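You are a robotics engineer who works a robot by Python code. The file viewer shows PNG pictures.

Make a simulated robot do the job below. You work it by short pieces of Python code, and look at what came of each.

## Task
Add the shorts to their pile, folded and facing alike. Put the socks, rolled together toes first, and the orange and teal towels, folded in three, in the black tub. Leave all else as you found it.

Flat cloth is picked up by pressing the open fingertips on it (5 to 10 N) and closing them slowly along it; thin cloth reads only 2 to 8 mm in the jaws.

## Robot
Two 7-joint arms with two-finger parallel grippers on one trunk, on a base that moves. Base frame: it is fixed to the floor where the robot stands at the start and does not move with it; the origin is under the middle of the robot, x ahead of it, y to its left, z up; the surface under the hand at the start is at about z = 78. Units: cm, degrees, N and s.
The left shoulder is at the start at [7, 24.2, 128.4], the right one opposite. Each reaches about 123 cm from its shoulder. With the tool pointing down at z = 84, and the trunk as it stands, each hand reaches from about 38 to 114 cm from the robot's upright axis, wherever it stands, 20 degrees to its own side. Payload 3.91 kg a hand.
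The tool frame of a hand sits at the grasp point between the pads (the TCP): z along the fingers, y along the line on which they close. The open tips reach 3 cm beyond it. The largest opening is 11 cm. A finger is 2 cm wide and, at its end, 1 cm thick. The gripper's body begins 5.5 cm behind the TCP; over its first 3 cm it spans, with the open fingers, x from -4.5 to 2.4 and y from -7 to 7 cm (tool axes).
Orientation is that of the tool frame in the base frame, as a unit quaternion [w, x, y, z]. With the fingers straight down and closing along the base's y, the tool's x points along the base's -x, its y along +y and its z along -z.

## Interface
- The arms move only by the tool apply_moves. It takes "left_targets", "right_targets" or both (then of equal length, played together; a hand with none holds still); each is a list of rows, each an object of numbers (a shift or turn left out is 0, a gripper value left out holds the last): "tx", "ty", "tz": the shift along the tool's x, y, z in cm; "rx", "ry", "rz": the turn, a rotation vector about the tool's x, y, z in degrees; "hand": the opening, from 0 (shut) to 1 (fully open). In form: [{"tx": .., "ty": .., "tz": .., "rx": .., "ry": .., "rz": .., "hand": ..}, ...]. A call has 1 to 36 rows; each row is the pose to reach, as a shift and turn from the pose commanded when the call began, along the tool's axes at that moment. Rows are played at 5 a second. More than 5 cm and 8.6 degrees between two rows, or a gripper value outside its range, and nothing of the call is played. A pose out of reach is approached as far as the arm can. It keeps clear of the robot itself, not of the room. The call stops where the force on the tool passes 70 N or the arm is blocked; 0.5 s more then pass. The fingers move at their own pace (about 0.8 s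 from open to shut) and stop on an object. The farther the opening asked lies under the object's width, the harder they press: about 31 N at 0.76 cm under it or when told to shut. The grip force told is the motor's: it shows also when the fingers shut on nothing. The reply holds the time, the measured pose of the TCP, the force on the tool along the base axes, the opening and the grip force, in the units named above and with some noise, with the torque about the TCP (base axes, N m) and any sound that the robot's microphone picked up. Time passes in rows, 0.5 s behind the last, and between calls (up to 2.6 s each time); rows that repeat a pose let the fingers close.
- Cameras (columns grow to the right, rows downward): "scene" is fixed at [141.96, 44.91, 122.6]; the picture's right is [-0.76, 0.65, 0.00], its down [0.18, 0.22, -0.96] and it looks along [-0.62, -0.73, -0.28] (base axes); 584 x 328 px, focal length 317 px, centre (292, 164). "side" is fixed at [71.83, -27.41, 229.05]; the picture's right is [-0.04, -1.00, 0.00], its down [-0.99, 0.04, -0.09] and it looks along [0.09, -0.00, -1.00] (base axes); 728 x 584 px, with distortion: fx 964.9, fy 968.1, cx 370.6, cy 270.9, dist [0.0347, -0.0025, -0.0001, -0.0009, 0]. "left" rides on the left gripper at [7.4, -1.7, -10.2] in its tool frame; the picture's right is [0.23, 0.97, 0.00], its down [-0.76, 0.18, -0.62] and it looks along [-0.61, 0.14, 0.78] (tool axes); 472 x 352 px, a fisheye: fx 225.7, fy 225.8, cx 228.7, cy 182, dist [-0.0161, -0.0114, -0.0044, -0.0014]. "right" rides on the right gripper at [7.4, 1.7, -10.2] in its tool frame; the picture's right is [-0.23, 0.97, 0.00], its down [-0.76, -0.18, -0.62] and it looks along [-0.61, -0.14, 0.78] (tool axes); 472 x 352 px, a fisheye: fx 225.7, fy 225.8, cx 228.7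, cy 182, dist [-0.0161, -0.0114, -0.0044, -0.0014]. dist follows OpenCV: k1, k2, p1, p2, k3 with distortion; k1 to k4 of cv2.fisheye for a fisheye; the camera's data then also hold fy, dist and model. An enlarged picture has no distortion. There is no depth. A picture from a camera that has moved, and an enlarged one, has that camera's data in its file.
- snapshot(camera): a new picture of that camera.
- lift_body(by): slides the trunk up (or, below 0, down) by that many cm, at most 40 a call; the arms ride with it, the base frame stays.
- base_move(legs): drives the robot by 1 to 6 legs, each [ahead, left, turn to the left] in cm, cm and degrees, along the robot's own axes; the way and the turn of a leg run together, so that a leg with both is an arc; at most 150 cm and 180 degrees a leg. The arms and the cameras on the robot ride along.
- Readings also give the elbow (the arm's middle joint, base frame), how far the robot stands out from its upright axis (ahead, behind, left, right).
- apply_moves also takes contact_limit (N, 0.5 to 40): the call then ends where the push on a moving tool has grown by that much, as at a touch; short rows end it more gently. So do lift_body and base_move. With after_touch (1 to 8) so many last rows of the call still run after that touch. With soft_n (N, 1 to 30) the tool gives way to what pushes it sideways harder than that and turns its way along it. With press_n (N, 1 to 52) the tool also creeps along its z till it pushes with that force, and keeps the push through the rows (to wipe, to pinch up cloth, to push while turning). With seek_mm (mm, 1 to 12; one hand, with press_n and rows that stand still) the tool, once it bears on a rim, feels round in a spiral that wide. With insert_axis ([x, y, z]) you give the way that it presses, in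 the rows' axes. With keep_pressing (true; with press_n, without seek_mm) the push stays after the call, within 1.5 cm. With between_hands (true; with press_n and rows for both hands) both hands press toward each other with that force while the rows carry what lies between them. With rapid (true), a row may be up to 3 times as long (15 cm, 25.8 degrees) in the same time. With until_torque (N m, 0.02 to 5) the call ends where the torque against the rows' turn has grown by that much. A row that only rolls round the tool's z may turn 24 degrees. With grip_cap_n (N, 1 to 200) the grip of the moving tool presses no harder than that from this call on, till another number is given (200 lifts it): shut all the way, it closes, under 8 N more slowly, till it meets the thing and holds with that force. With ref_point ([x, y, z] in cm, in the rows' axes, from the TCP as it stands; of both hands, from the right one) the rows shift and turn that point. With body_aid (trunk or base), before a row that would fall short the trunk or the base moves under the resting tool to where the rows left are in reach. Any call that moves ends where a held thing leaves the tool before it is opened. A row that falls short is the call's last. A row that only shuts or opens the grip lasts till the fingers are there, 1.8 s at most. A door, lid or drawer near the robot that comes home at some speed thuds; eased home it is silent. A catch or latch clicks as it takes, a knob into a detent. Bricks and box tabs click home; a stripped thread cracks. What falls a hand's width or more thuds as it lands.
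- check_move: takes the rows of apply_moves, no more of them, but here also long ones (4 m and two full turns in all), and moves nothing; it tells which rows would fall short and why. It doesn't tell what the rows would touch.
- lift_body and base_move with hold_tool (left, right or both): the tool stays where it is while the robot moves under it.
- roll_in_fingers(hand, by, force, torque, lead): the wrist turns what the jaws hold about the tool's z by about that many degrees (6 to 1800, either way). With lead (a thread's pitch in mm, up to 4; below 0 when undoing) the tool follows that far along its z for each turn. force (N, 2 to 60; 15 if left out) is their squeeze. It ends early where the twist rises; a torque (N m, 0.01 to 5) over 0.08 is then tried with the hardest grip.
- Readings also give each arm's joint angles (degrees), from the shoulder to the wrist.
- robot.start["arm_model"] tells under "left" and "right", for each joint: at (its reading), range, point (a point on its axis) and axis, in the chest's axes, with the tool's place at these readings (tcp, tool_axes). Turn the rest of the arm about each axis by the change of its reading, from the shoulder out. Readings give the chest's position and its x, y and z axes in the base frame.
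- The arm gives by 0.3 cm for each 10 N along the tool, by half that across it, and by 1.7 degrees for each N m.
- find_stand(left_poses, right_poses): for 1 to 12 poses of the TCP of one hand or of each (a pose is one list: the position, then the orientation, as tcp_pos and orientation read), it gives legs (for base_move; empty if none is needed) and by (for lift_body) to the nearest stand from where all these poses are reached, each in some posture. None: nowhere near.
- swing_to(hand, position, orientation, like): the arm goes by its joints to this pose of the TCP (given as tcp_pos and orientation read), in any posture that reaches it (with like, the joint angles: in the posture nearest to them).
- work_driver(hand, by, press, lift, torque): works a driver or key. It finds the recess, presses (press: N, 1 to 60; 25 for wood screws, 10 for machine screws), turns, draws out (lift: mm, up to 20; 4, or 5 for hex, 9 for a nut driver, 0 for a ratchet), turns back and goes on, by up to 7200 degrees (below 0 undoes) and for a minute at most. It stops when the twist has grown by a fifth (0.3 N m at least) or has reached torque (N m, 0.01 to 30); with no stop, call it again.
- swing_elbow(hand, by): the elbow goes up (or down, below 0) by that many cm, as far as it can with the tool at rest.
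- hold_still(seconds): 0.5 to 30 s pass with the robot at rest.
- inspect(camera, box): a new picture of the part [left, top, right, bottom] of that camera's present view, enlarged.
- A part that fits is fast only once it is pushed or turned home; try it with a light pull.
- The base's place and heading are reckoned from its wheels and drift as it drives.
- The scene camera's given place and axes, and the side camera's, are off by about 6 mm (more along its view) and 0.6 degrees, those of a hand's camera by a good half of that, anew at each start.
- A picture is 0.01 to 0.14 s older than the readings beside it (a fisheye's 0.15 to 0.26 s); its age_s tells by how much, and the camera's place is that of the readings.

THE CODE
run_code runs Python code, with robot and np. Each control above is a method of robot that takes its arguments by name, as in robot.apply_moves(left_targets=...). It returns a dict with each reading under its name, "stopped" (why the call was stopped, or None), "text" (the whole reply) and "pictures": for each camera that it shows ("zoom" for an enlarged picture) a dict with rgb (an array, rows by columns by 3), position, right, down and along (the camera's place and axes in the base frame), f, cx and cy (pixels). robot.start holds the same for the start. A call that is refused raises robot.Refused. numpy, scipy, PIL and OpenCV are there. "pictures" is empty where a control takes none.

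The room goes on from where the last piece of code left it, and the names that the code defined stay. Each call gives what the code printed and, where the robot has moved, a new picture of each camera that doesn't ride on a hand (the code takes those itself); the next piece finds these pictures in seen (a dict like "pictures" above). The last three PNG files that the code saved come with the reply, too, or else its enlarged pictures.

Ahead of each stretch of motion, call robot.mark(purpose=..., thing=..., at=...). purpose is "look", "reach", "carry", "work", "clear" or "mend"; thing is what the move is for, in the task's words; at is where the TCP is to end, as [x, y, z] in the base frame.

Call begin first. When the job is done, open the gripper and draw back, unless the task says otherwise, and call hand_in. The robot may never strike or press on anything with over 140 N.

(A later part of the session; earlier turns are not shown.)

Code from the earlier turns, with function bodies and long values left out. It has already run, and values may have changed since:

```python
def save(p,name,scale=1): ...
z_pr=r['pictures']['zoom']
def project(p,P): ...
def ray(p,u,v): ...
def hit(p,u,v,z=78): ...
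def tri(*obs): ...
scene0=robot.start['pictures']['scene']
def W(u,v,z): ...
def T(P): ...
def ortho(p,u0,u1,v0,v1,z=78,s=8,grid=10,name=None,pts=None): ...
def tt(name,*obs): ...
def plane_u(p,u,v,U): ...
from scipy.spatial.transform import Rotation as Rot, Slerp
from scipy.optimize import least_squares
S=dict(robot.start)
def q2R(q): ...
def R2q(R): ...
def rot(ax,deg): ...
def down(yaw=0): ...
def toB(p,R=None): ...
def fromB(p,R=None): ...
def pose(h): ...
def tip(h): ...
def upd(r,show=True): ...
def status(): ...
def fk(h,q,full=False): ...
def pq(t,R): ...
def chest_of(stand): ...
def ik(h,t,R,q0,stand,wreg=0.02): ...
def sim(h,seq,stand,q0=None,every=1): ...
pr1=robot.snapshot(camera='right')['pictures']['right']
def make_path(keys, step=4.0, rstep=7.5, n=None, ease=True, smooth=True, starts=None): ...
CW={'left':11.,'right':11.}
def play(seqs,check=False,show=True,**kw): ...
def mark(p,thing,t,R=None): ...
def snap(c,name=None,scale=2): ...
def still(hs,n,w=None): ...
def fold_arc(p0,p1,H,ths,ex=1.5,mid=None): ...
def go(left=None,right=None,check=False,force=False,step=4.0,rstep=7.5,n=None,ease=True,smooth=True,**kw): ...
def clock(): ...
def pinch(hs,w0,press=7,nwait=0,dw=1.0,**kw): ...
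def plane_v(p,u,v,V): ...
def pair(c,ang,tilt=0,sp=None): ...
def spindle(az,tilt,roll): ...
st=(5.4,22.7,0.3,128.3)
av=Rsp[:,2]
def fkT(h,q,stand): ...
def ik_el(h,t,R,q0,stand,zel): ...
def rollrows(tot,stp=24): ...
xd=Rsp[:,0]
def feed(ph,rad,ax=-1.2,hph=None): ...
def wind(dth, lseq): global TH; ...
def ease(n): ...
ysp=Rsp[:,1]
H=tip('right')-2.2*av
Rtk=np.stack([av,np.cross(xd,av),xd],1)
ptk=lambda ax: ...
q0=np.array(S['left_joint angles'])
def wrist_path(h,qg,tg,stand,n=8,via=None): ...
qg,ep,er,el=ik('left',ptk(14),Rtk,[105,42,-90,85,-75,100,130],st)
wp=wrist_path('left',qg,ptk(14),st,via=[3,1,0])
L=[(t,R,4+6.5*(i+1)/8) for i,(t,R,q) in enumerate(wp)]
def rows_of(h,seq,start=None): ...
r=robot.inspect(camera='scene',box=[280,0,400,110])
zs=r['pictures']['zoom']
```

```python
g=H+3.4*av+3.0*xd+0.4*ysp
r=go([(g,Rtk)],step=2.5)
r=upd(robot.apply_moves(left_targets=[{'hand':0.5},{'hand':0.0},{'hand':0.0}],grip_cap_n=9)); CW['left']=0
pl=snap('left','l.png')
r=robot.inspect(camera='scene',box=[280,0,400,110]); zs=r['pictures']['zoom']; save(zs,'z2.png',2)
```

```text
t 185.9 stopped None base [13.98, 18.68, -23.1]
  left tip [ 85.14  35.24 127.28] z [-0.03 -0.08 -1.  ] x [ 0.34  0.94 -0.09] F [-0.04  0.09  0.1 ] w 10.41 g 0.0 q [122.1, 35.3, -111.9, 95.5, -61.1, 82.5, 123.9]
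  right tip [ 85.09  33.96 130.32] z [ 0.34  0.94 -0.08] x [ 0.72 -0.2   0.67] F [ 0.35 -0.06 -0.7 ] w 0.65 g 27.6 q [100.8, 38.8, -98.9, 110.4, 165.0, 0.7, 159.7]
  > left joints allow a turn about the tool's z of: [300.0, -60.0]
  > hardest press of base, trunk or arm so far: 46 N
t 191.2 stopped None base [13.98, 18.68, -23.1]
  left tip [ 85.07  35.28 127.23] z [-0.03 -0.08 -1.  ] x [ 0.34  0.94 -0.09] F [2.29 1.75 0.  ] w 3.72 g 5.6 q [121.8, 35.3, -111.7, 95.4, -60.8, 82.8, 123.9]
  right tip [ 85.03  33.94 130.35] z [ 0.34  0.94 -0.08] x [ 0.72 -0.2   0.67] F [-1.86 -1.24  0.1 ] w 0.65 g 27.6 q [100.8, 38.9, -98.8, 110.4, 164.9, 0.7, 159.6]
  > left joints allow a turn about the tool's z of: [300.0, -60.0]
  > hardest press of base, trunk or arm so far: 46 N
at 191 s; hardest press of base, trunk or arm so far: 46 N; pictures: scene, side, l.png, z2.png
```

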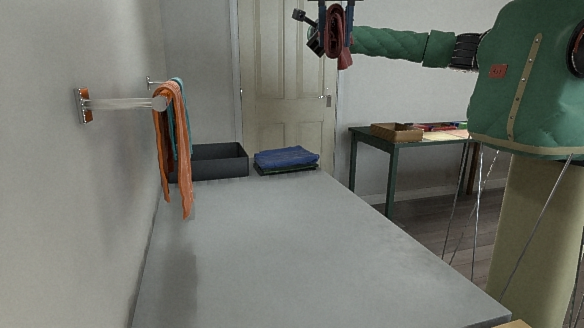

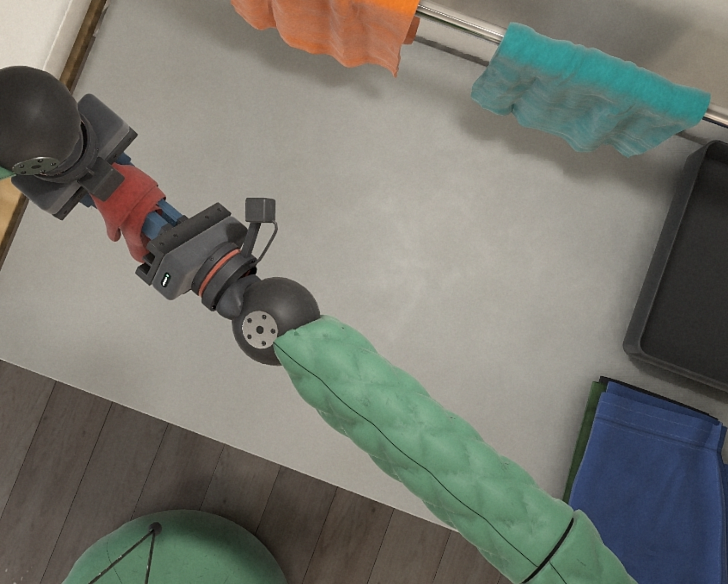

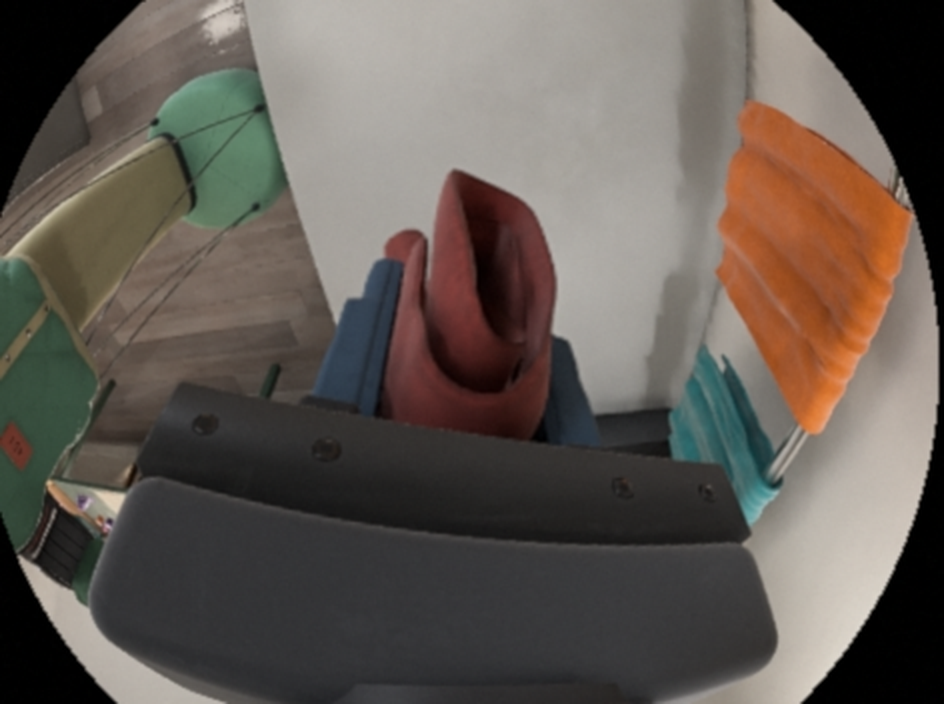

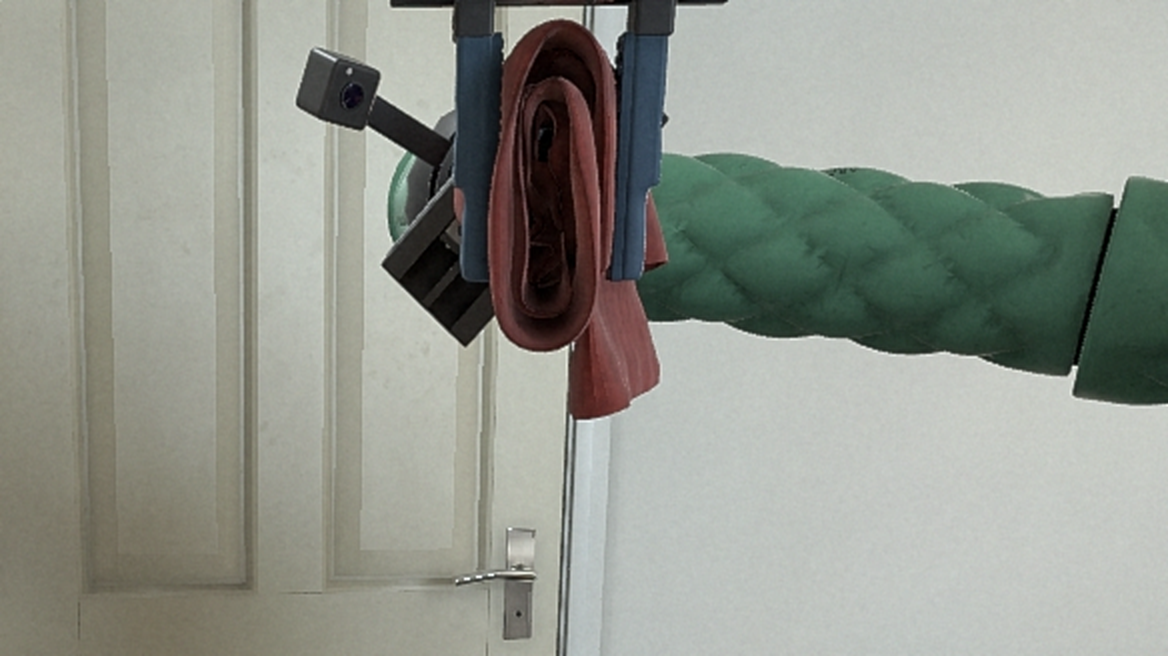

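```python
t0=tip('right'); Rr0=pose('right')[1]
mark('clear','socks',t0-10*av,Rr0)
r=upd(robot.apply_moves(right_targets=[{'hand':1.1/11}])); CW['right']=1.1
r=go(right=[(t0-2.5*av,Rr0)],step=0.8)
r=robot.inspect(camera='side',box=[20,110,240,310]); zz=r['pictures']['zoom']; save(zz,'z1.png',1.3)
pr=snap('right','r.png')
```

```text
t 192.6 stopped None base [13.98, 18.68, -23.1]
  left tip [ 85.07  35.26 127.21] z [-0.03 -0.08 -1.  ] x [ 0.33  0.94 -0.09] F [-0.84  2.69  0.  ] w 3.46 g 6.6 q [121.9, 35.4, -111.7, 95.5, -61.0, 82.7, 124.0]
  right tip [ 85.13  33.86 130.26] z [ 0.34  0.94 -0.08] x [ 0.72 -0.2   0.67] F [ 0.71 -2.64 -0.7 ] w 1.03 g 0.1 q [100.8, 38.9, -98.9, 110.4, 164.9, 0.7, 159.6]
  > right joints allow a turn about the tool's z of: [10.0, -360.0]
  > hardest press of base, trunk or arm so far: 46 N
t 195.0 stopped None base [13.97, 18.68, -23.1]
  left tip [ 85.05  35.27 127.28] z [-0.03 -0.08 -1.  ] x [ 0.34  0.94 -0.09] F [-0.45  0.02 -0.2 ] w 1.29 g 6.0 q [122.4, 35.2, -112.4, 95.4, -60.4, 82.4, 123.5]
  right tip [ 84.17  31.85 130.63] z [ 0.34  0.94 -0.08] x [ 0.72 -0.2   0.67] F [ 0.91  0.17 -1.  ] w 1.1 g 0.0 q [101.3, 41.3, -99.0, 112.2, 164.9, 0.0, 159.7]
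  > right joints allow a turn about the tool's z of: [10.0, -360.0]
  > hardest press of base, trunk or arm so far: 46 N
at 195 s; hardest press of base, trunk or arm so far: 46 N; pictures: scene, side, z1.png, r.png
```

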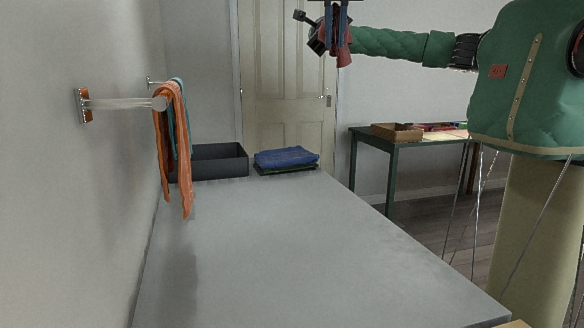

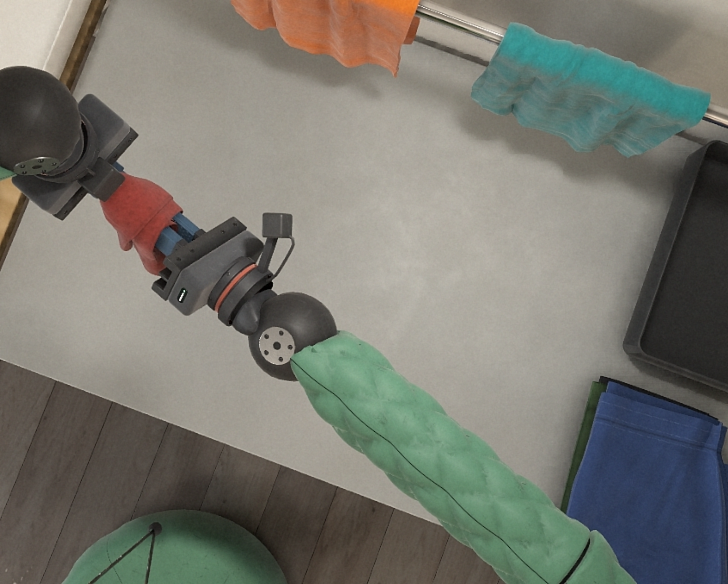

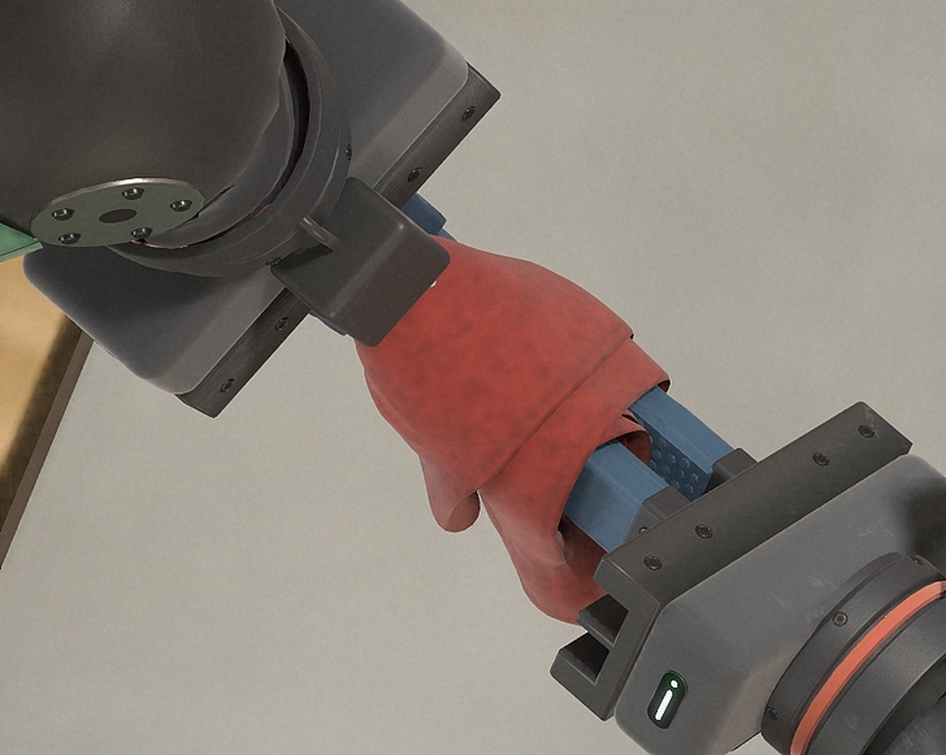

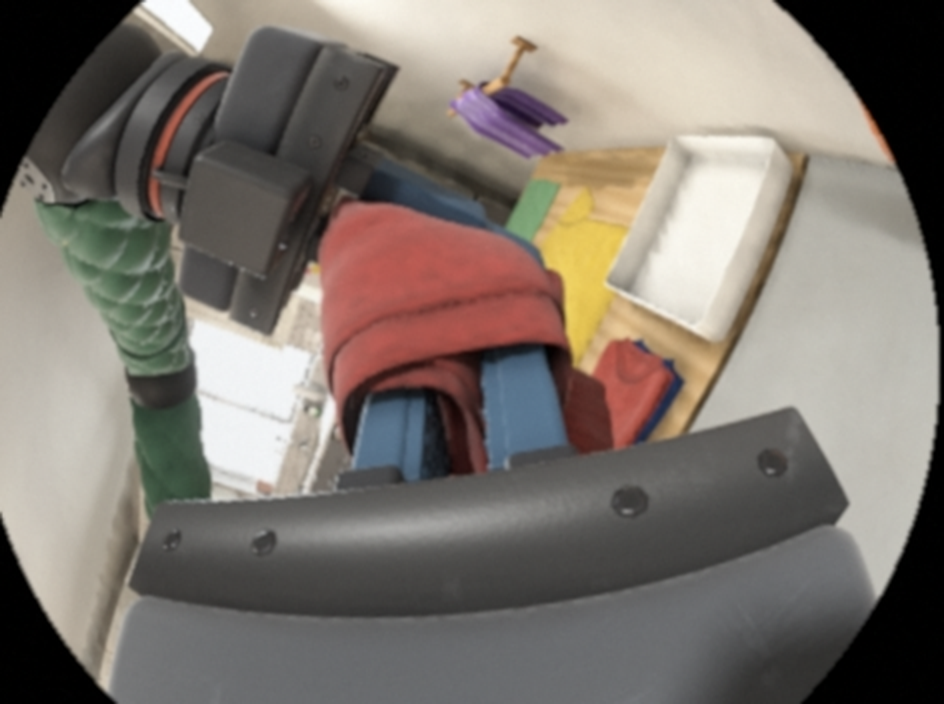

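```python
r=go(right=[(t0-4.0*av,Rr0)],step=0.7)
r=robot.inspect(camera='side',box=[20,110,240,310]); zz=r['pictures']['zoom']; save(zz,'z1.png',1.3)
pr=snap('right','r.png')
r=robot.inspect(camera='scene',box=[280,0,400,110]); zs=r['pictures']['zoom']; save(zs,'z2.png',2)
```

```text
t 199.4 stopped None base [13.98, 18.68, -23.1]
  left tip [ 85.04  35.15 127.31] z [-0.03 -0.08 -1.  ] x [ 0.34  0.94 -0.08] F [-1.21 -2.49  0.7 ] w 0.68 g 11.1 q [122.5, 35.1, -112.5, 95.6, -60.8, 82.2, 123.7]
  right tip [ 83.68  30.22 130.64] z [ 0.34  0.94 -0.08] x [ 0.72 -0.2   0.67] F [ 1.44  2.47 -1.6 ] w 1.1 g 0.0 q [101.3, 43.1, -98.9, 113.3, 164.7, -0.7, 159.7]
  > right joints allow a turn about the tool's z of: [10.0, -360.0]
  > hardest press of base, trunk or arm so far: 46 N
at 200 s; hardest press of base, trunk or arm so far: 46 N; pictures: scene, side, z1.png, r.png, z2.png
```

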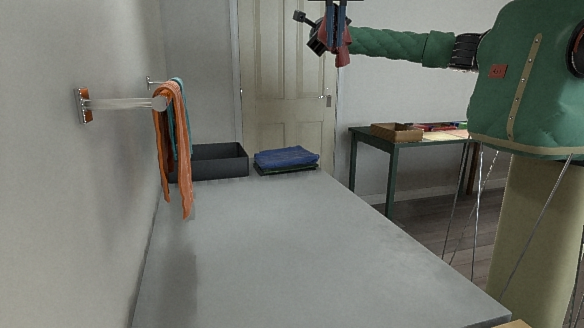

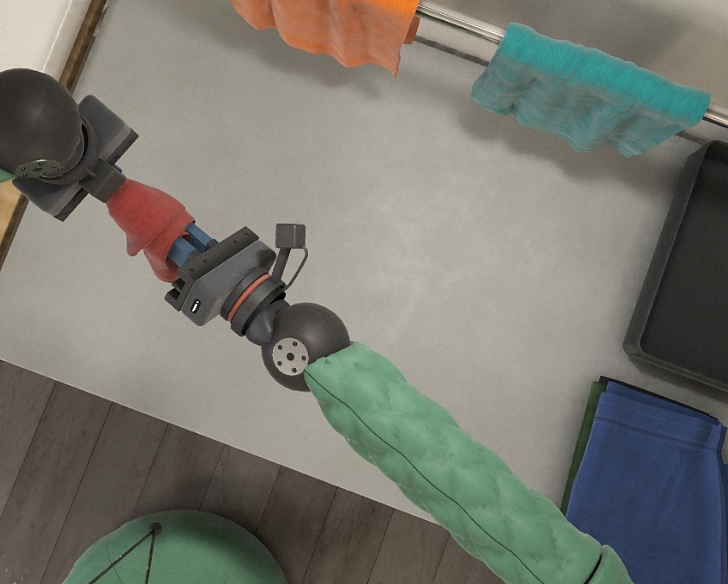

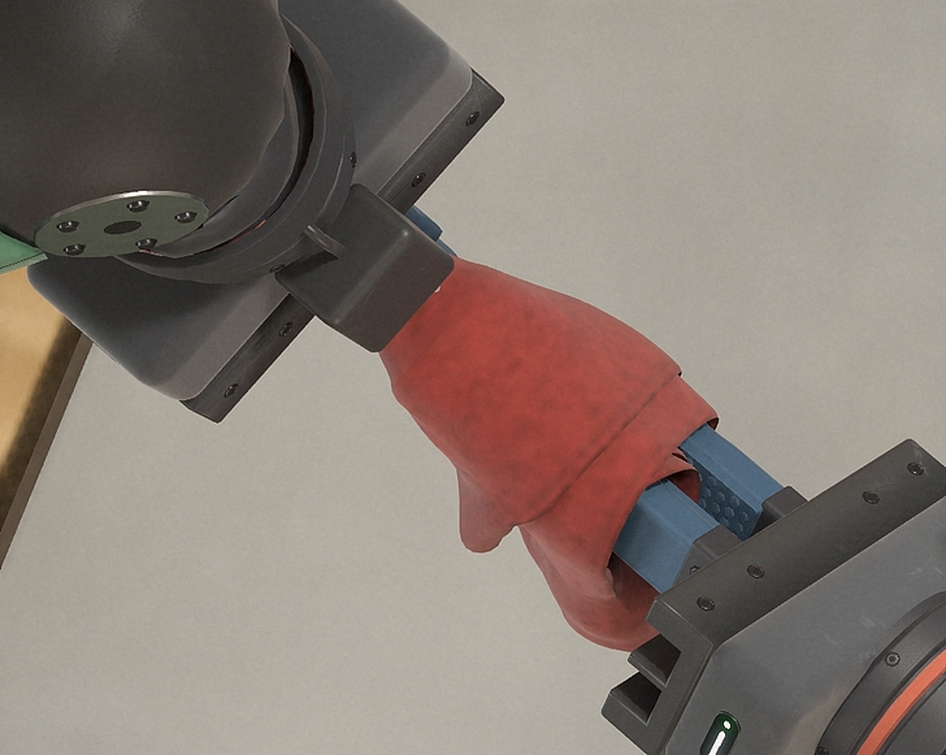

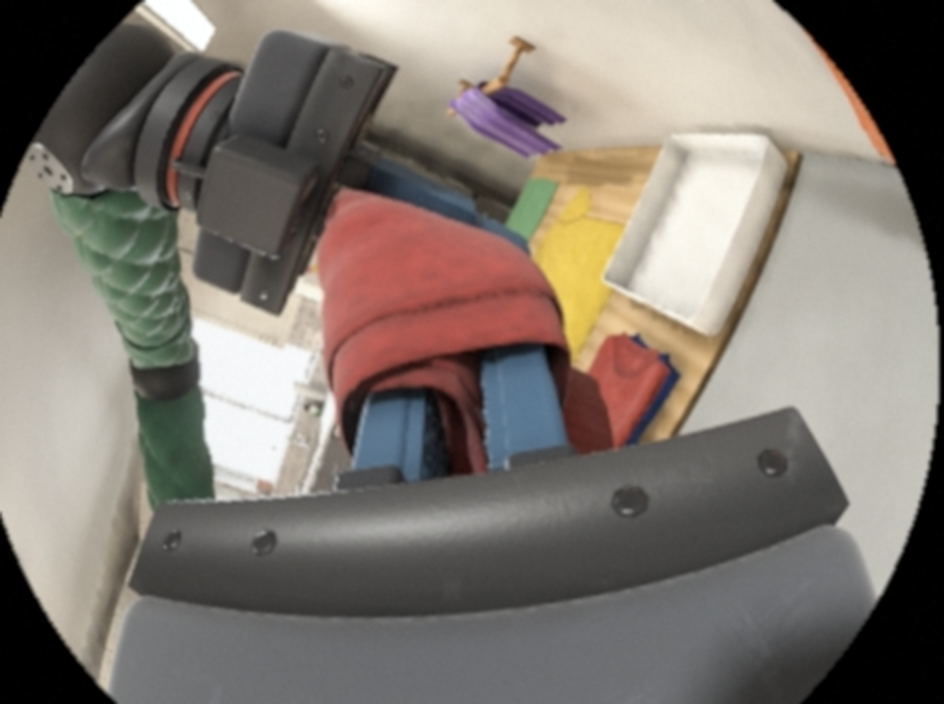

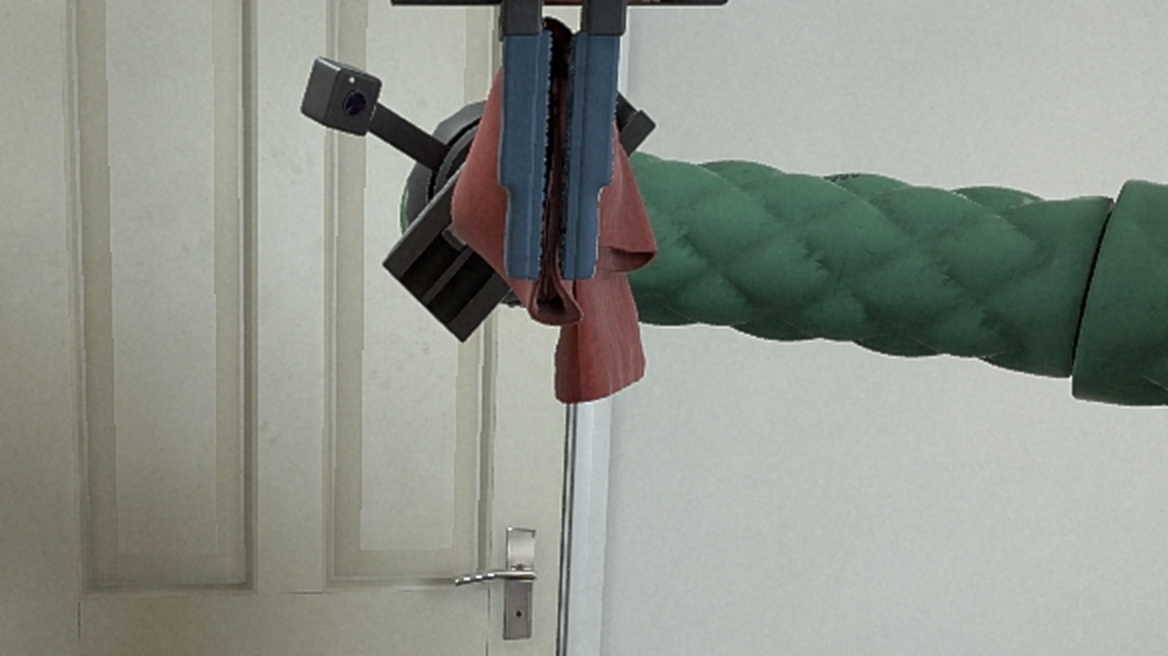

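```python
mark('mend','socks',tip('left')-2.9*av,Rtk)
tl=tip('left'); tr=tip('right')
gap=(tl-tr)@av-1; print('gap',gap)
g=tl-(gap-1.4)*av
r=go([(tl,Rtk,6.5)],n=2)
r=go([(g,Rtk)],step=1.5)
r=upd(robot.apply_moves(left_targets=[{'hand':0.3},{'hand':0.0}],right_targets=[{'hand':0.0},{'hand':0.0}],grip_cap_n=22)); CW['left']=0; CW['right']=0
pl=snap('left','l.png'); pr=snap('right','r.png')
r=robot.inspect(camera='scene',box=[280,0,400,110]); zs=r['pictures']['zoom']; save(zs,'z2.png',2)
```

```text
gap 4.374419018057922
t 201.1 stopped None base [13.98, 18.68, -23.1]
  left tip [ 85.04  35.21 127.24] z [-0.03 -0.08 -1.  ] x [ 0.34  0.94 -0.09] F [ 0.05  0.13 -0.1 ] w 6.5 g 0.0 q [122.3, 35.1, -112.4, 95.4, -60.5, 82.5, 123.5]
  right tip [ 83.62  30.2  130.68] z [ 0.34  0.94 -0.08] x [ 0.72 -0.2   0.67] F [ 0.46  0.2  -0.5 ] w 1.14 g 0.0 q [101.3, 43.2, -98.9, 113.3, 164.8, -0.8, 159.7]
  > left joints allow a turn about the tool's z of: [300.0, -60.0]
  > hardest press of base, trunk or arm so far: 46 N
t 202.6 stopped None base [13.98, 18.68, -23.1]
  left tip [ 84.03  32.37 127.63] z [-0.03 -0.08 -1.  ] x [ 0.34  0.94 -0.09] F [-0.34  0.29 -0.2 ] w 6.5 g 0.0 q [122.5, 33.3, -111.7, 96.1, -60.0, 82.0, 126.0]
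  right tip [ 83.63  30.19 130.67] z [ 0.34  0.94 -0.08] x [ 0.72 -0.2   0.67] F [ 0.54  0.02 -0.5 ] w 1.14 g 0.1 q [101.3, 43.2, -98.9, 113.3, 164.8, -0.8, 159.7]
  > left joints allow a turn about the tool's z of: [300.0, -60.0]
  > hardest press of base, trunk or arm so far: 46 N
t 205.0 stopped None base [13.97, 18.68, -23.1]
  left tip [ 84.11  32.39 127.54] z [-0.04 -0.08 -1.  ] x [ 0.34  0.94 -0.09] F [2.96 2.48 0.2 ] w 1.79 g 19.8 q [122.3, 33.3, -111.6, 95.9, -59.9, 82.1, 126.0]
  right tip [ 83.59  30.07 130.69] z [ 0.33  0.94 -0.08] x [ 0.72 -0.2   0.67] F [-2.22 -2.16  0.  ] w 0.72 g 24.5 q [101.2, 43.3, -98.7, 113.3, 164.7, -1.2, 159.6]
  > left joints allow a turn about the tool's z of: [300.0, -60.0]
  > right joints allow a turn about the tool's z of: [10.0, -360.0]
  > hardest press of base, trunk or arm so far: 46 N
at 205 s; hardest press of base, trunk or arm so far: 46 N; pictures: scene, side, l.png, r.png, z2.png
```

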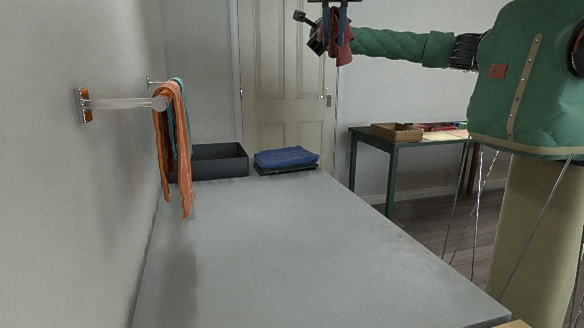

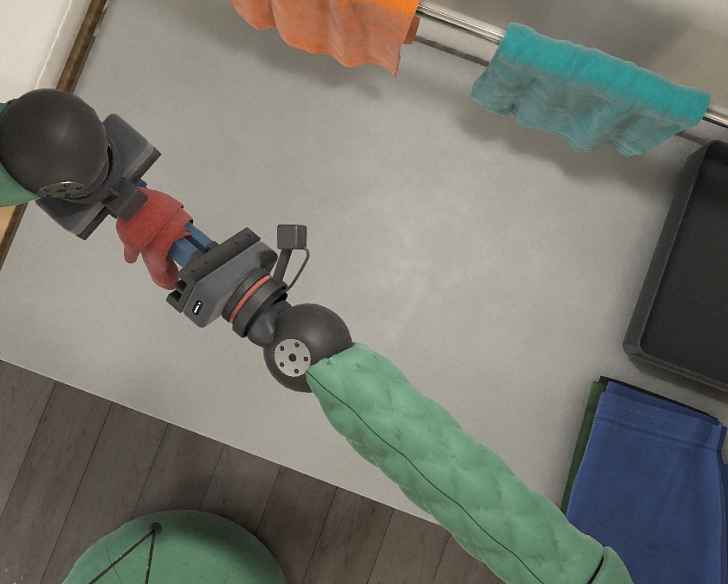

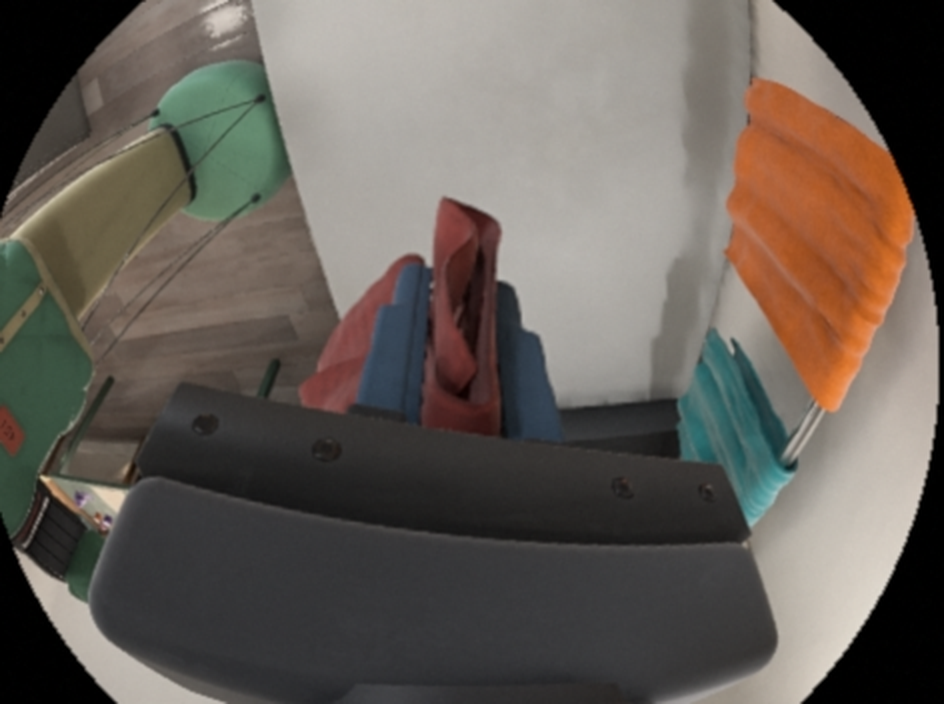

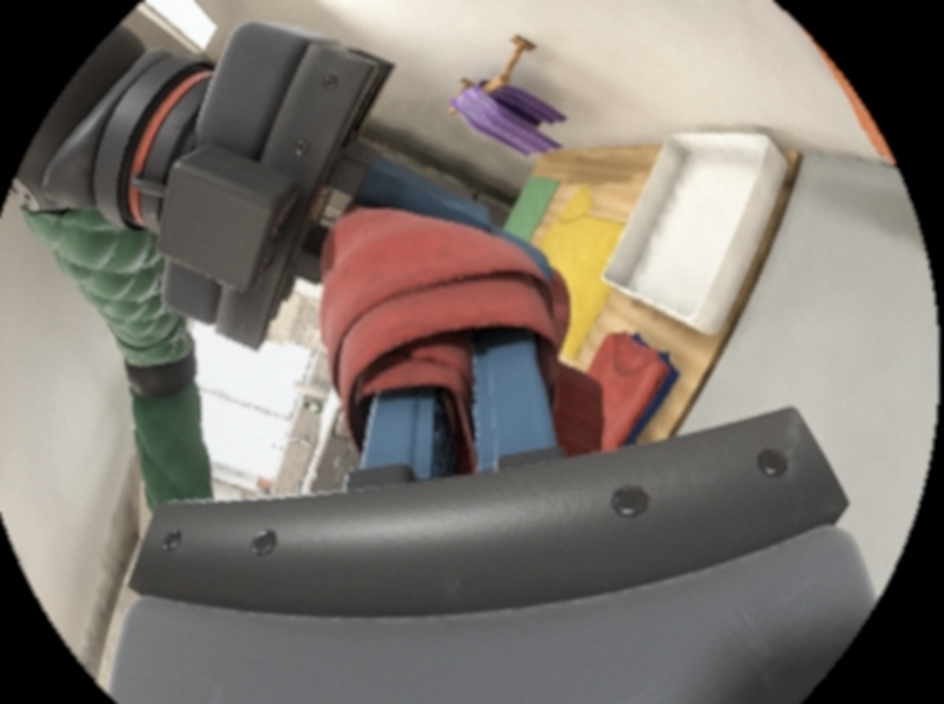

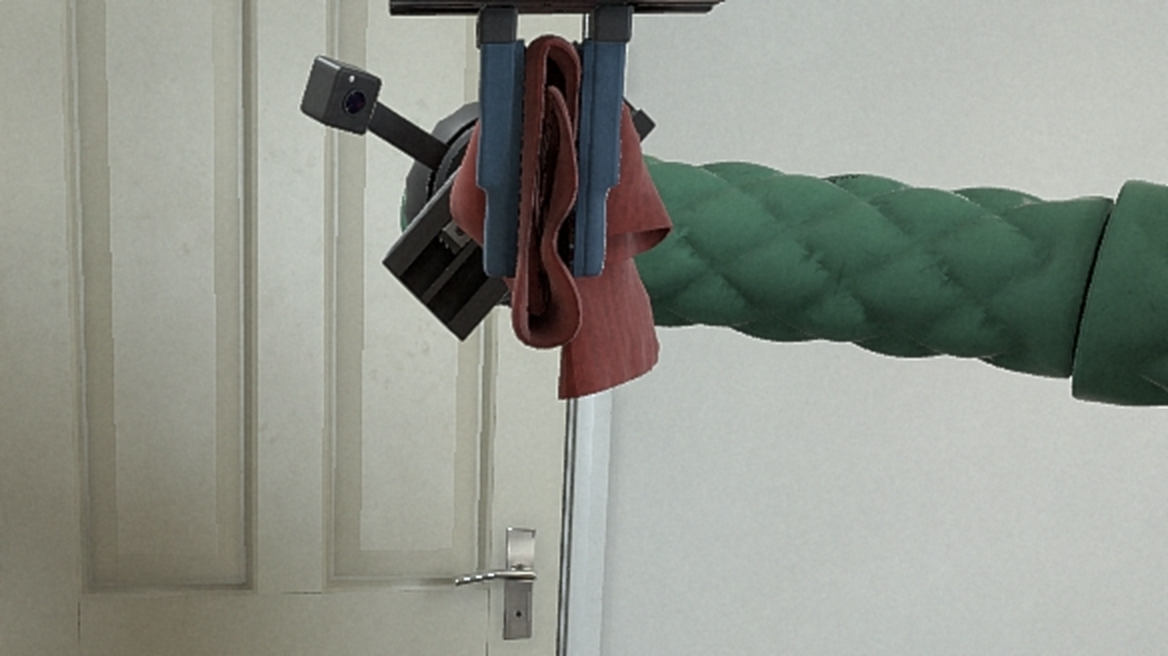

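```python
mark('clear','socks',tip('right')-8*av,pose('right')[1])
r=upd(robot.apply_moves(right_targets=[{'rz':-8},{'rz':-18},{'rz':-28}]))
r=upd(robot.apply_moves(right_targets=[{'hand':1.05/11}])); CW['right']=1.05
r=upd(robot.apply_moves(right_targets=[{'rz':-5,'tz':-0.3},{'rz':-11,'tz':-0.8},{'rz':-17,'tz':-1.3},{'rz':-20,'tz':-1.8}]))
pr=snap('right','r.png')
r=robot.inspect(camera='side',box=[40,130,260,330]); zz=r['pictures']['zoom']; save(zz,'z1.png',1.3)
```

```text
t 206.7 stopped None base [13.98, 18.68, -23.1]
  left tip [ 84.11  32.4  127.47] z [-0.03 -0.08 -1.  ] x [ 0.34  0.94 -0.09] F [2.11 2.44 0.4 ] w 1.48 g 16.5 q [122.2, 33.4, -111.5, 96.0, -60.0, 81.9, 125.8]
  right tip [ 83.63  30.04 130.67] z [ 0.33  0.94 -0.09] x [ 0.36 -0.04  0.93] F [-1.29 -2.3   0.9 ] w 0.68 g 23.1 q [101.1, 43.3, -98.5, 113.3, 150.9, -1.3, 145.9]
  > right joints allow a turn about the tool's z of: [40.0, -360.0]
  > hardest press of base, trunk or arm so far: 46 N
t 207.3 stopped None base [13.98, 18.68, -23.1]
  left tip [ 84.08  32.39 127.51] z [-0.03 -0.09 -1.  ] x [ 0.34  0.94 -0.09] F [1.05 2.85 0.3 ] w 1.48 g 16.5 q [122.3, 33.4, -111.5, 96.1, -60.0, 81.9, 125.8]
  right tip [ 83.63  30.03 130.7 ] z [ 0.33  0.94 -0.09] x [ 0.35 -0.04  0.94] F [-0.42 -2.8   0.1 ] w 1.03 g 0.1 q [101.1, 43.3, -98.5, 113.3, 150.7, -1.3, 145.7]
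  > right joints allow a turn about the tool's z of: [40.0, -360.0]
  > hardest press of base, trunk or arm so far: 46 N
t 208.5 stopped None base [13.98, 18.68, -23.1]
  left tip [ 84.02  32.23 127.57] z [-0.03 -0.08 -1.  ] x [ 0.33  0.94 -0.09] F [-0.35 -1.46  0.4 ] w 1.33 g 17.0 q [122.3, 33.3, -111.5, 96.1, -60.0, 81.9, 126.3]
  right tip [ 83.08  28.45 130.8 ] z [ 0.34  0.94 -0.08] x [0.03 0.07 1.  ] F [ 1.03  1.64 -0.1 ] w 1.1 g 0.4 q [100.4, 45.2, -97.6, 114.5, 140.6, -1.8, 135.6]
  > right joints allow a turn about the tool's z of: [60.0, -340.0]
  > hardest press of base, trunk or arm so far: 46 N
at 209 s; hardest press of base, trunk or arm so far: 46 N; pictures: scene, side, r.png, z1.png
```

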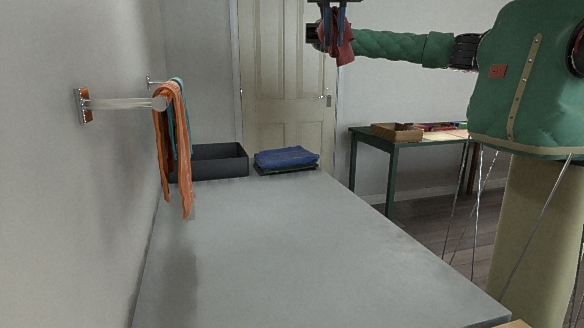

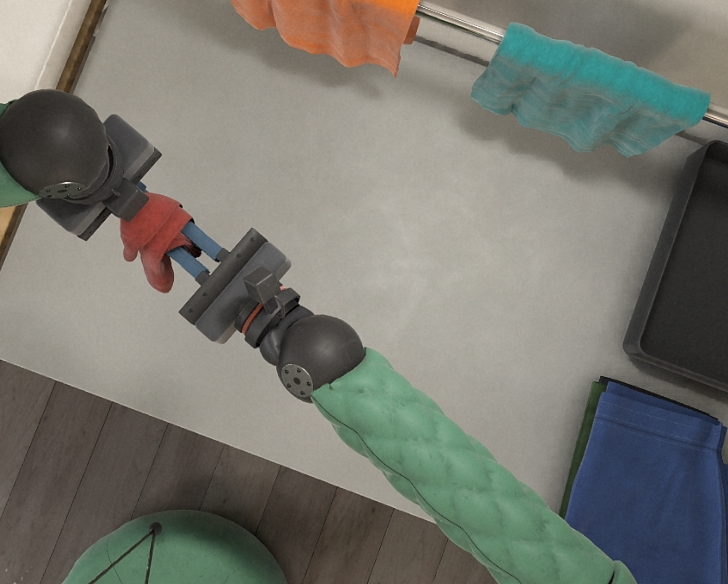

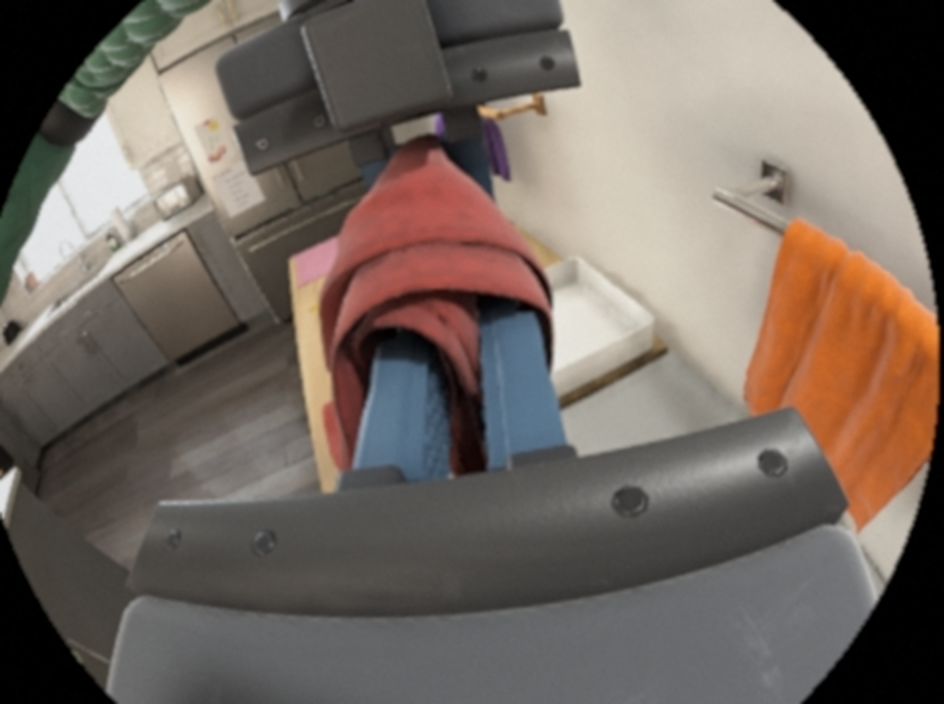

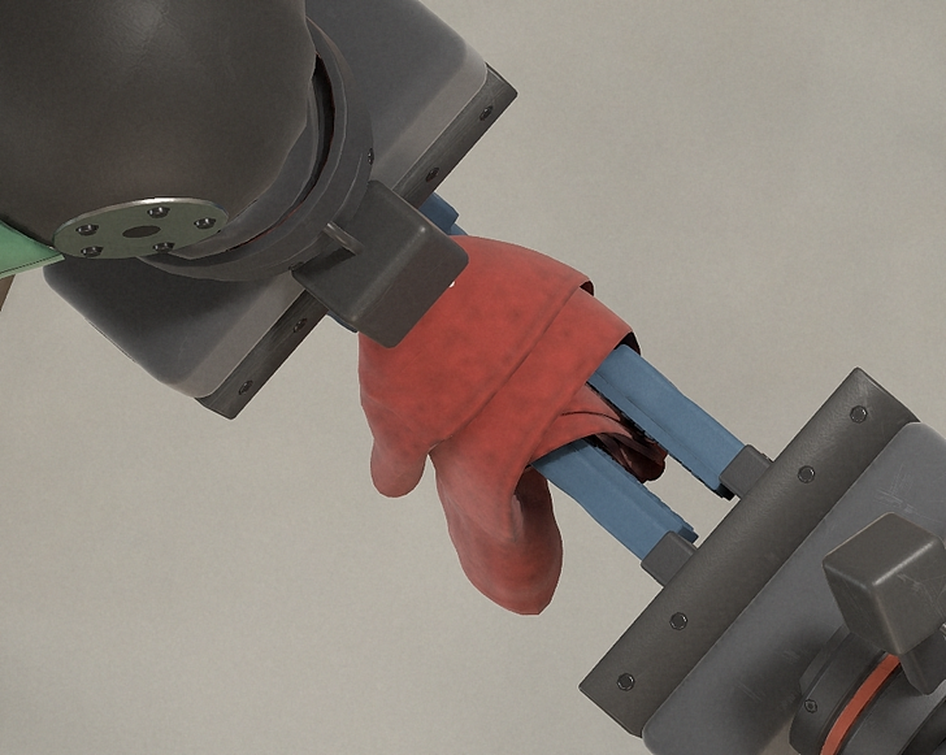

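```python
r=upd(robot.apply_moves(right_targets=[{'rz':-3,'tz':-0.5,'hand':1.4/11},{'rz':-7,'tz':-1.3},{'rz':-11,'tz':-2.2},{'rz':-15,'tz':-3.2}])); CW['right']=1.4
r=robot.inspect(camera='side',box=[40,130,260,330]); zz=r['pictures']['zoom']; save(zz,'z1.png',1.3)
pr=snap('right','r.png')
```

```text
t 210.6 stopped None base [13.98, 18.68, -23.1]
  left tip [ 84.03  32.23 127.57] z [-0.03 -0.08 -1.  ] x [ 0.33  0.94 -0.09] F [0.05 0.13 0.3 ] w 1.33 g 17.6 q [122.3, 33.3, -111.5, 96.1, -60.0, 81.9, 126.3]
  right tip [ 81.95  25.46 131.14] z [ 0.34  0.94 -0.08] x [-0.22  0.16  0.96] F [ 0.43 -0.25 -0.4 ] w 1.41 g 0.2 q [98.6, 48.9, -95.0, 116.5, 132.8, -4.1, 127.3]
  > right joints allow a turn about the tool's z of: [70.0, -320.0]
  > hardest press of base, trunk or arm so far: 46 N
at 211 s; hardest press of base, trunk or arm so far: 46 N; pictures: scene, side, z1.png, r.png
```

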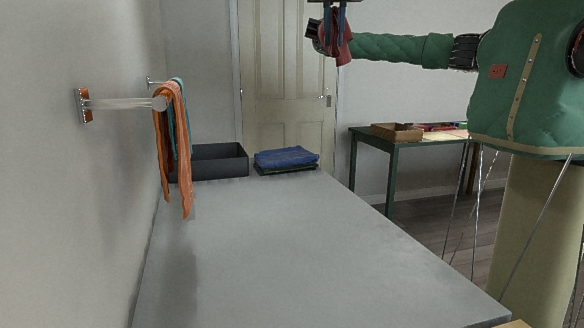

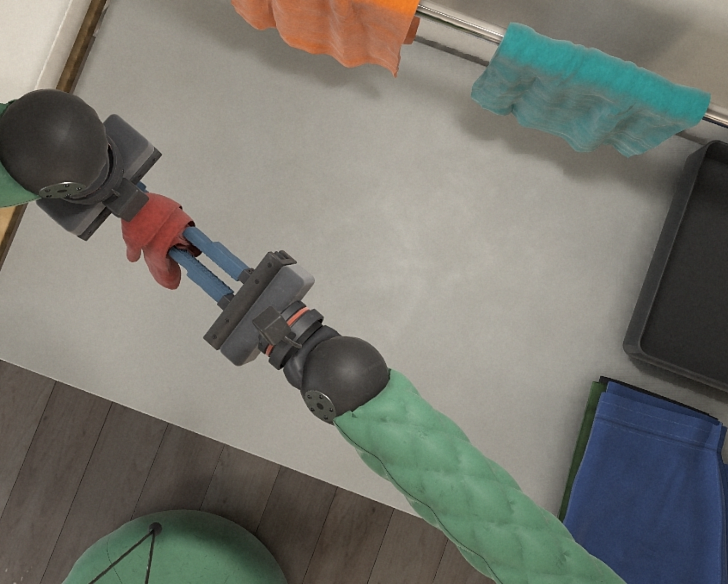

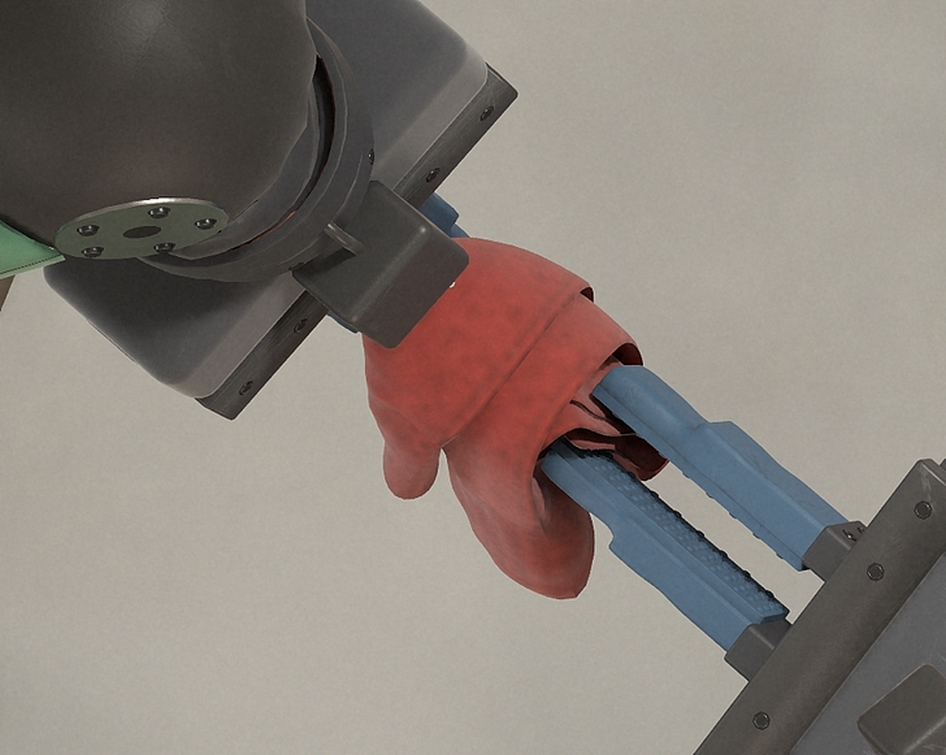

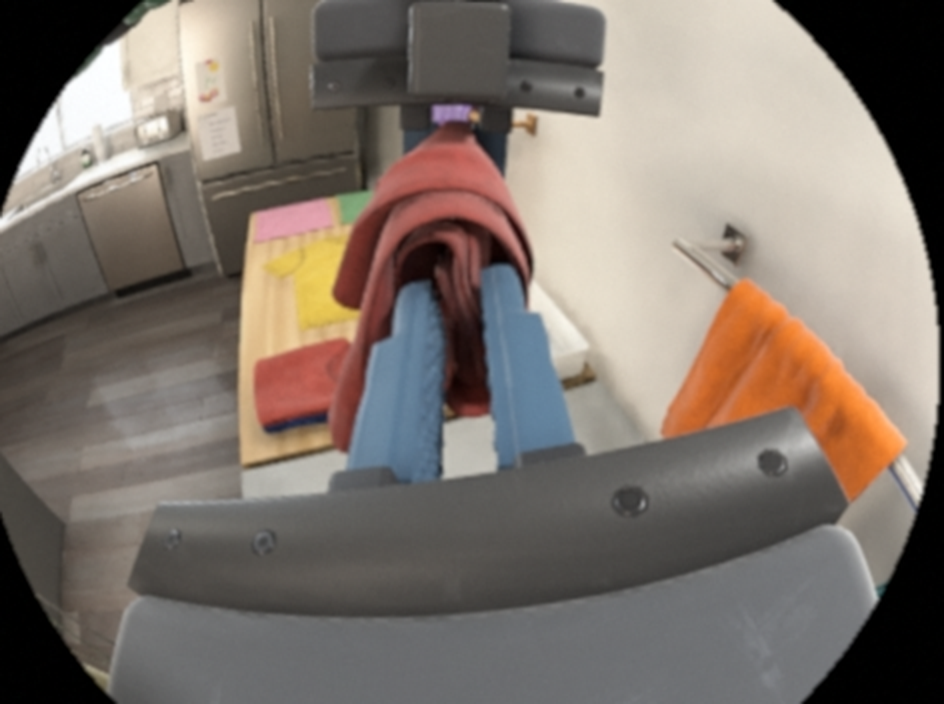

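```python
clock()
t0=tip('right'); Rr0=pose('right')[1]
r=go(right=[(t0-9*av,Rr0)],step=2.5)
pr=snap('right','r.png')
r=robot.inspect(camera='right',box=[160,30,310,180]); save(r['pictures']['zoom'],'z1.png',2)
print('door wall foot',T(hit(z_pr,385/2,497/2,0)),T(hit(z_pr,170/2,50/2,0)),T(hit(z_pr,495/2,748/2,0)))
print('green table feet',T(hit(scene0,386,217,0)))
ortho(pr1,85,135,-72,-25,z=78.5,s=16,grid=5,name='o1.png')
```

```text
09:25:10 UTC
t 212.7 stopped None base [13.98, 18.68, -23.1]
  left tip [ 84.03  32.23 127.57] z [-0.03 -0.08 -1.  ] x [ 0.33  0.94 -0.09] F [-0.3  0.2  0.2] w 1.33 g 17.9 q [122.3, 33.4, -111.5, 96.0, -60.0, 81.9, 126.2]
  right tip [ 78.93  17.06 131.97] z [ 0.34  0.94 -0.08] x [-0.22  0.16  0.96] F [ 0.03 -0.32 -0.7 ] w 1.41 g 0.0 q [92.1, 58.7, -86.0, 120.8, 134.0, -11.6, 124.5]
  > right joints allow a turn about the tool's z of: [70.0, -320.0]
  > hardest press of base, trunk or arm so far: 46 N
door wall foot [  79.29 -145.06    0.  ] [  33.16 -147.99    0.  ] [ 129.04 -144.87    0.  ]
green table feet [ -39.12 -120.91   -0.  ]
at 213 s; hardest press of base, trunk or arm so far: 46 N; pictures: scene, side, r.png, z1.png, o1.png
```

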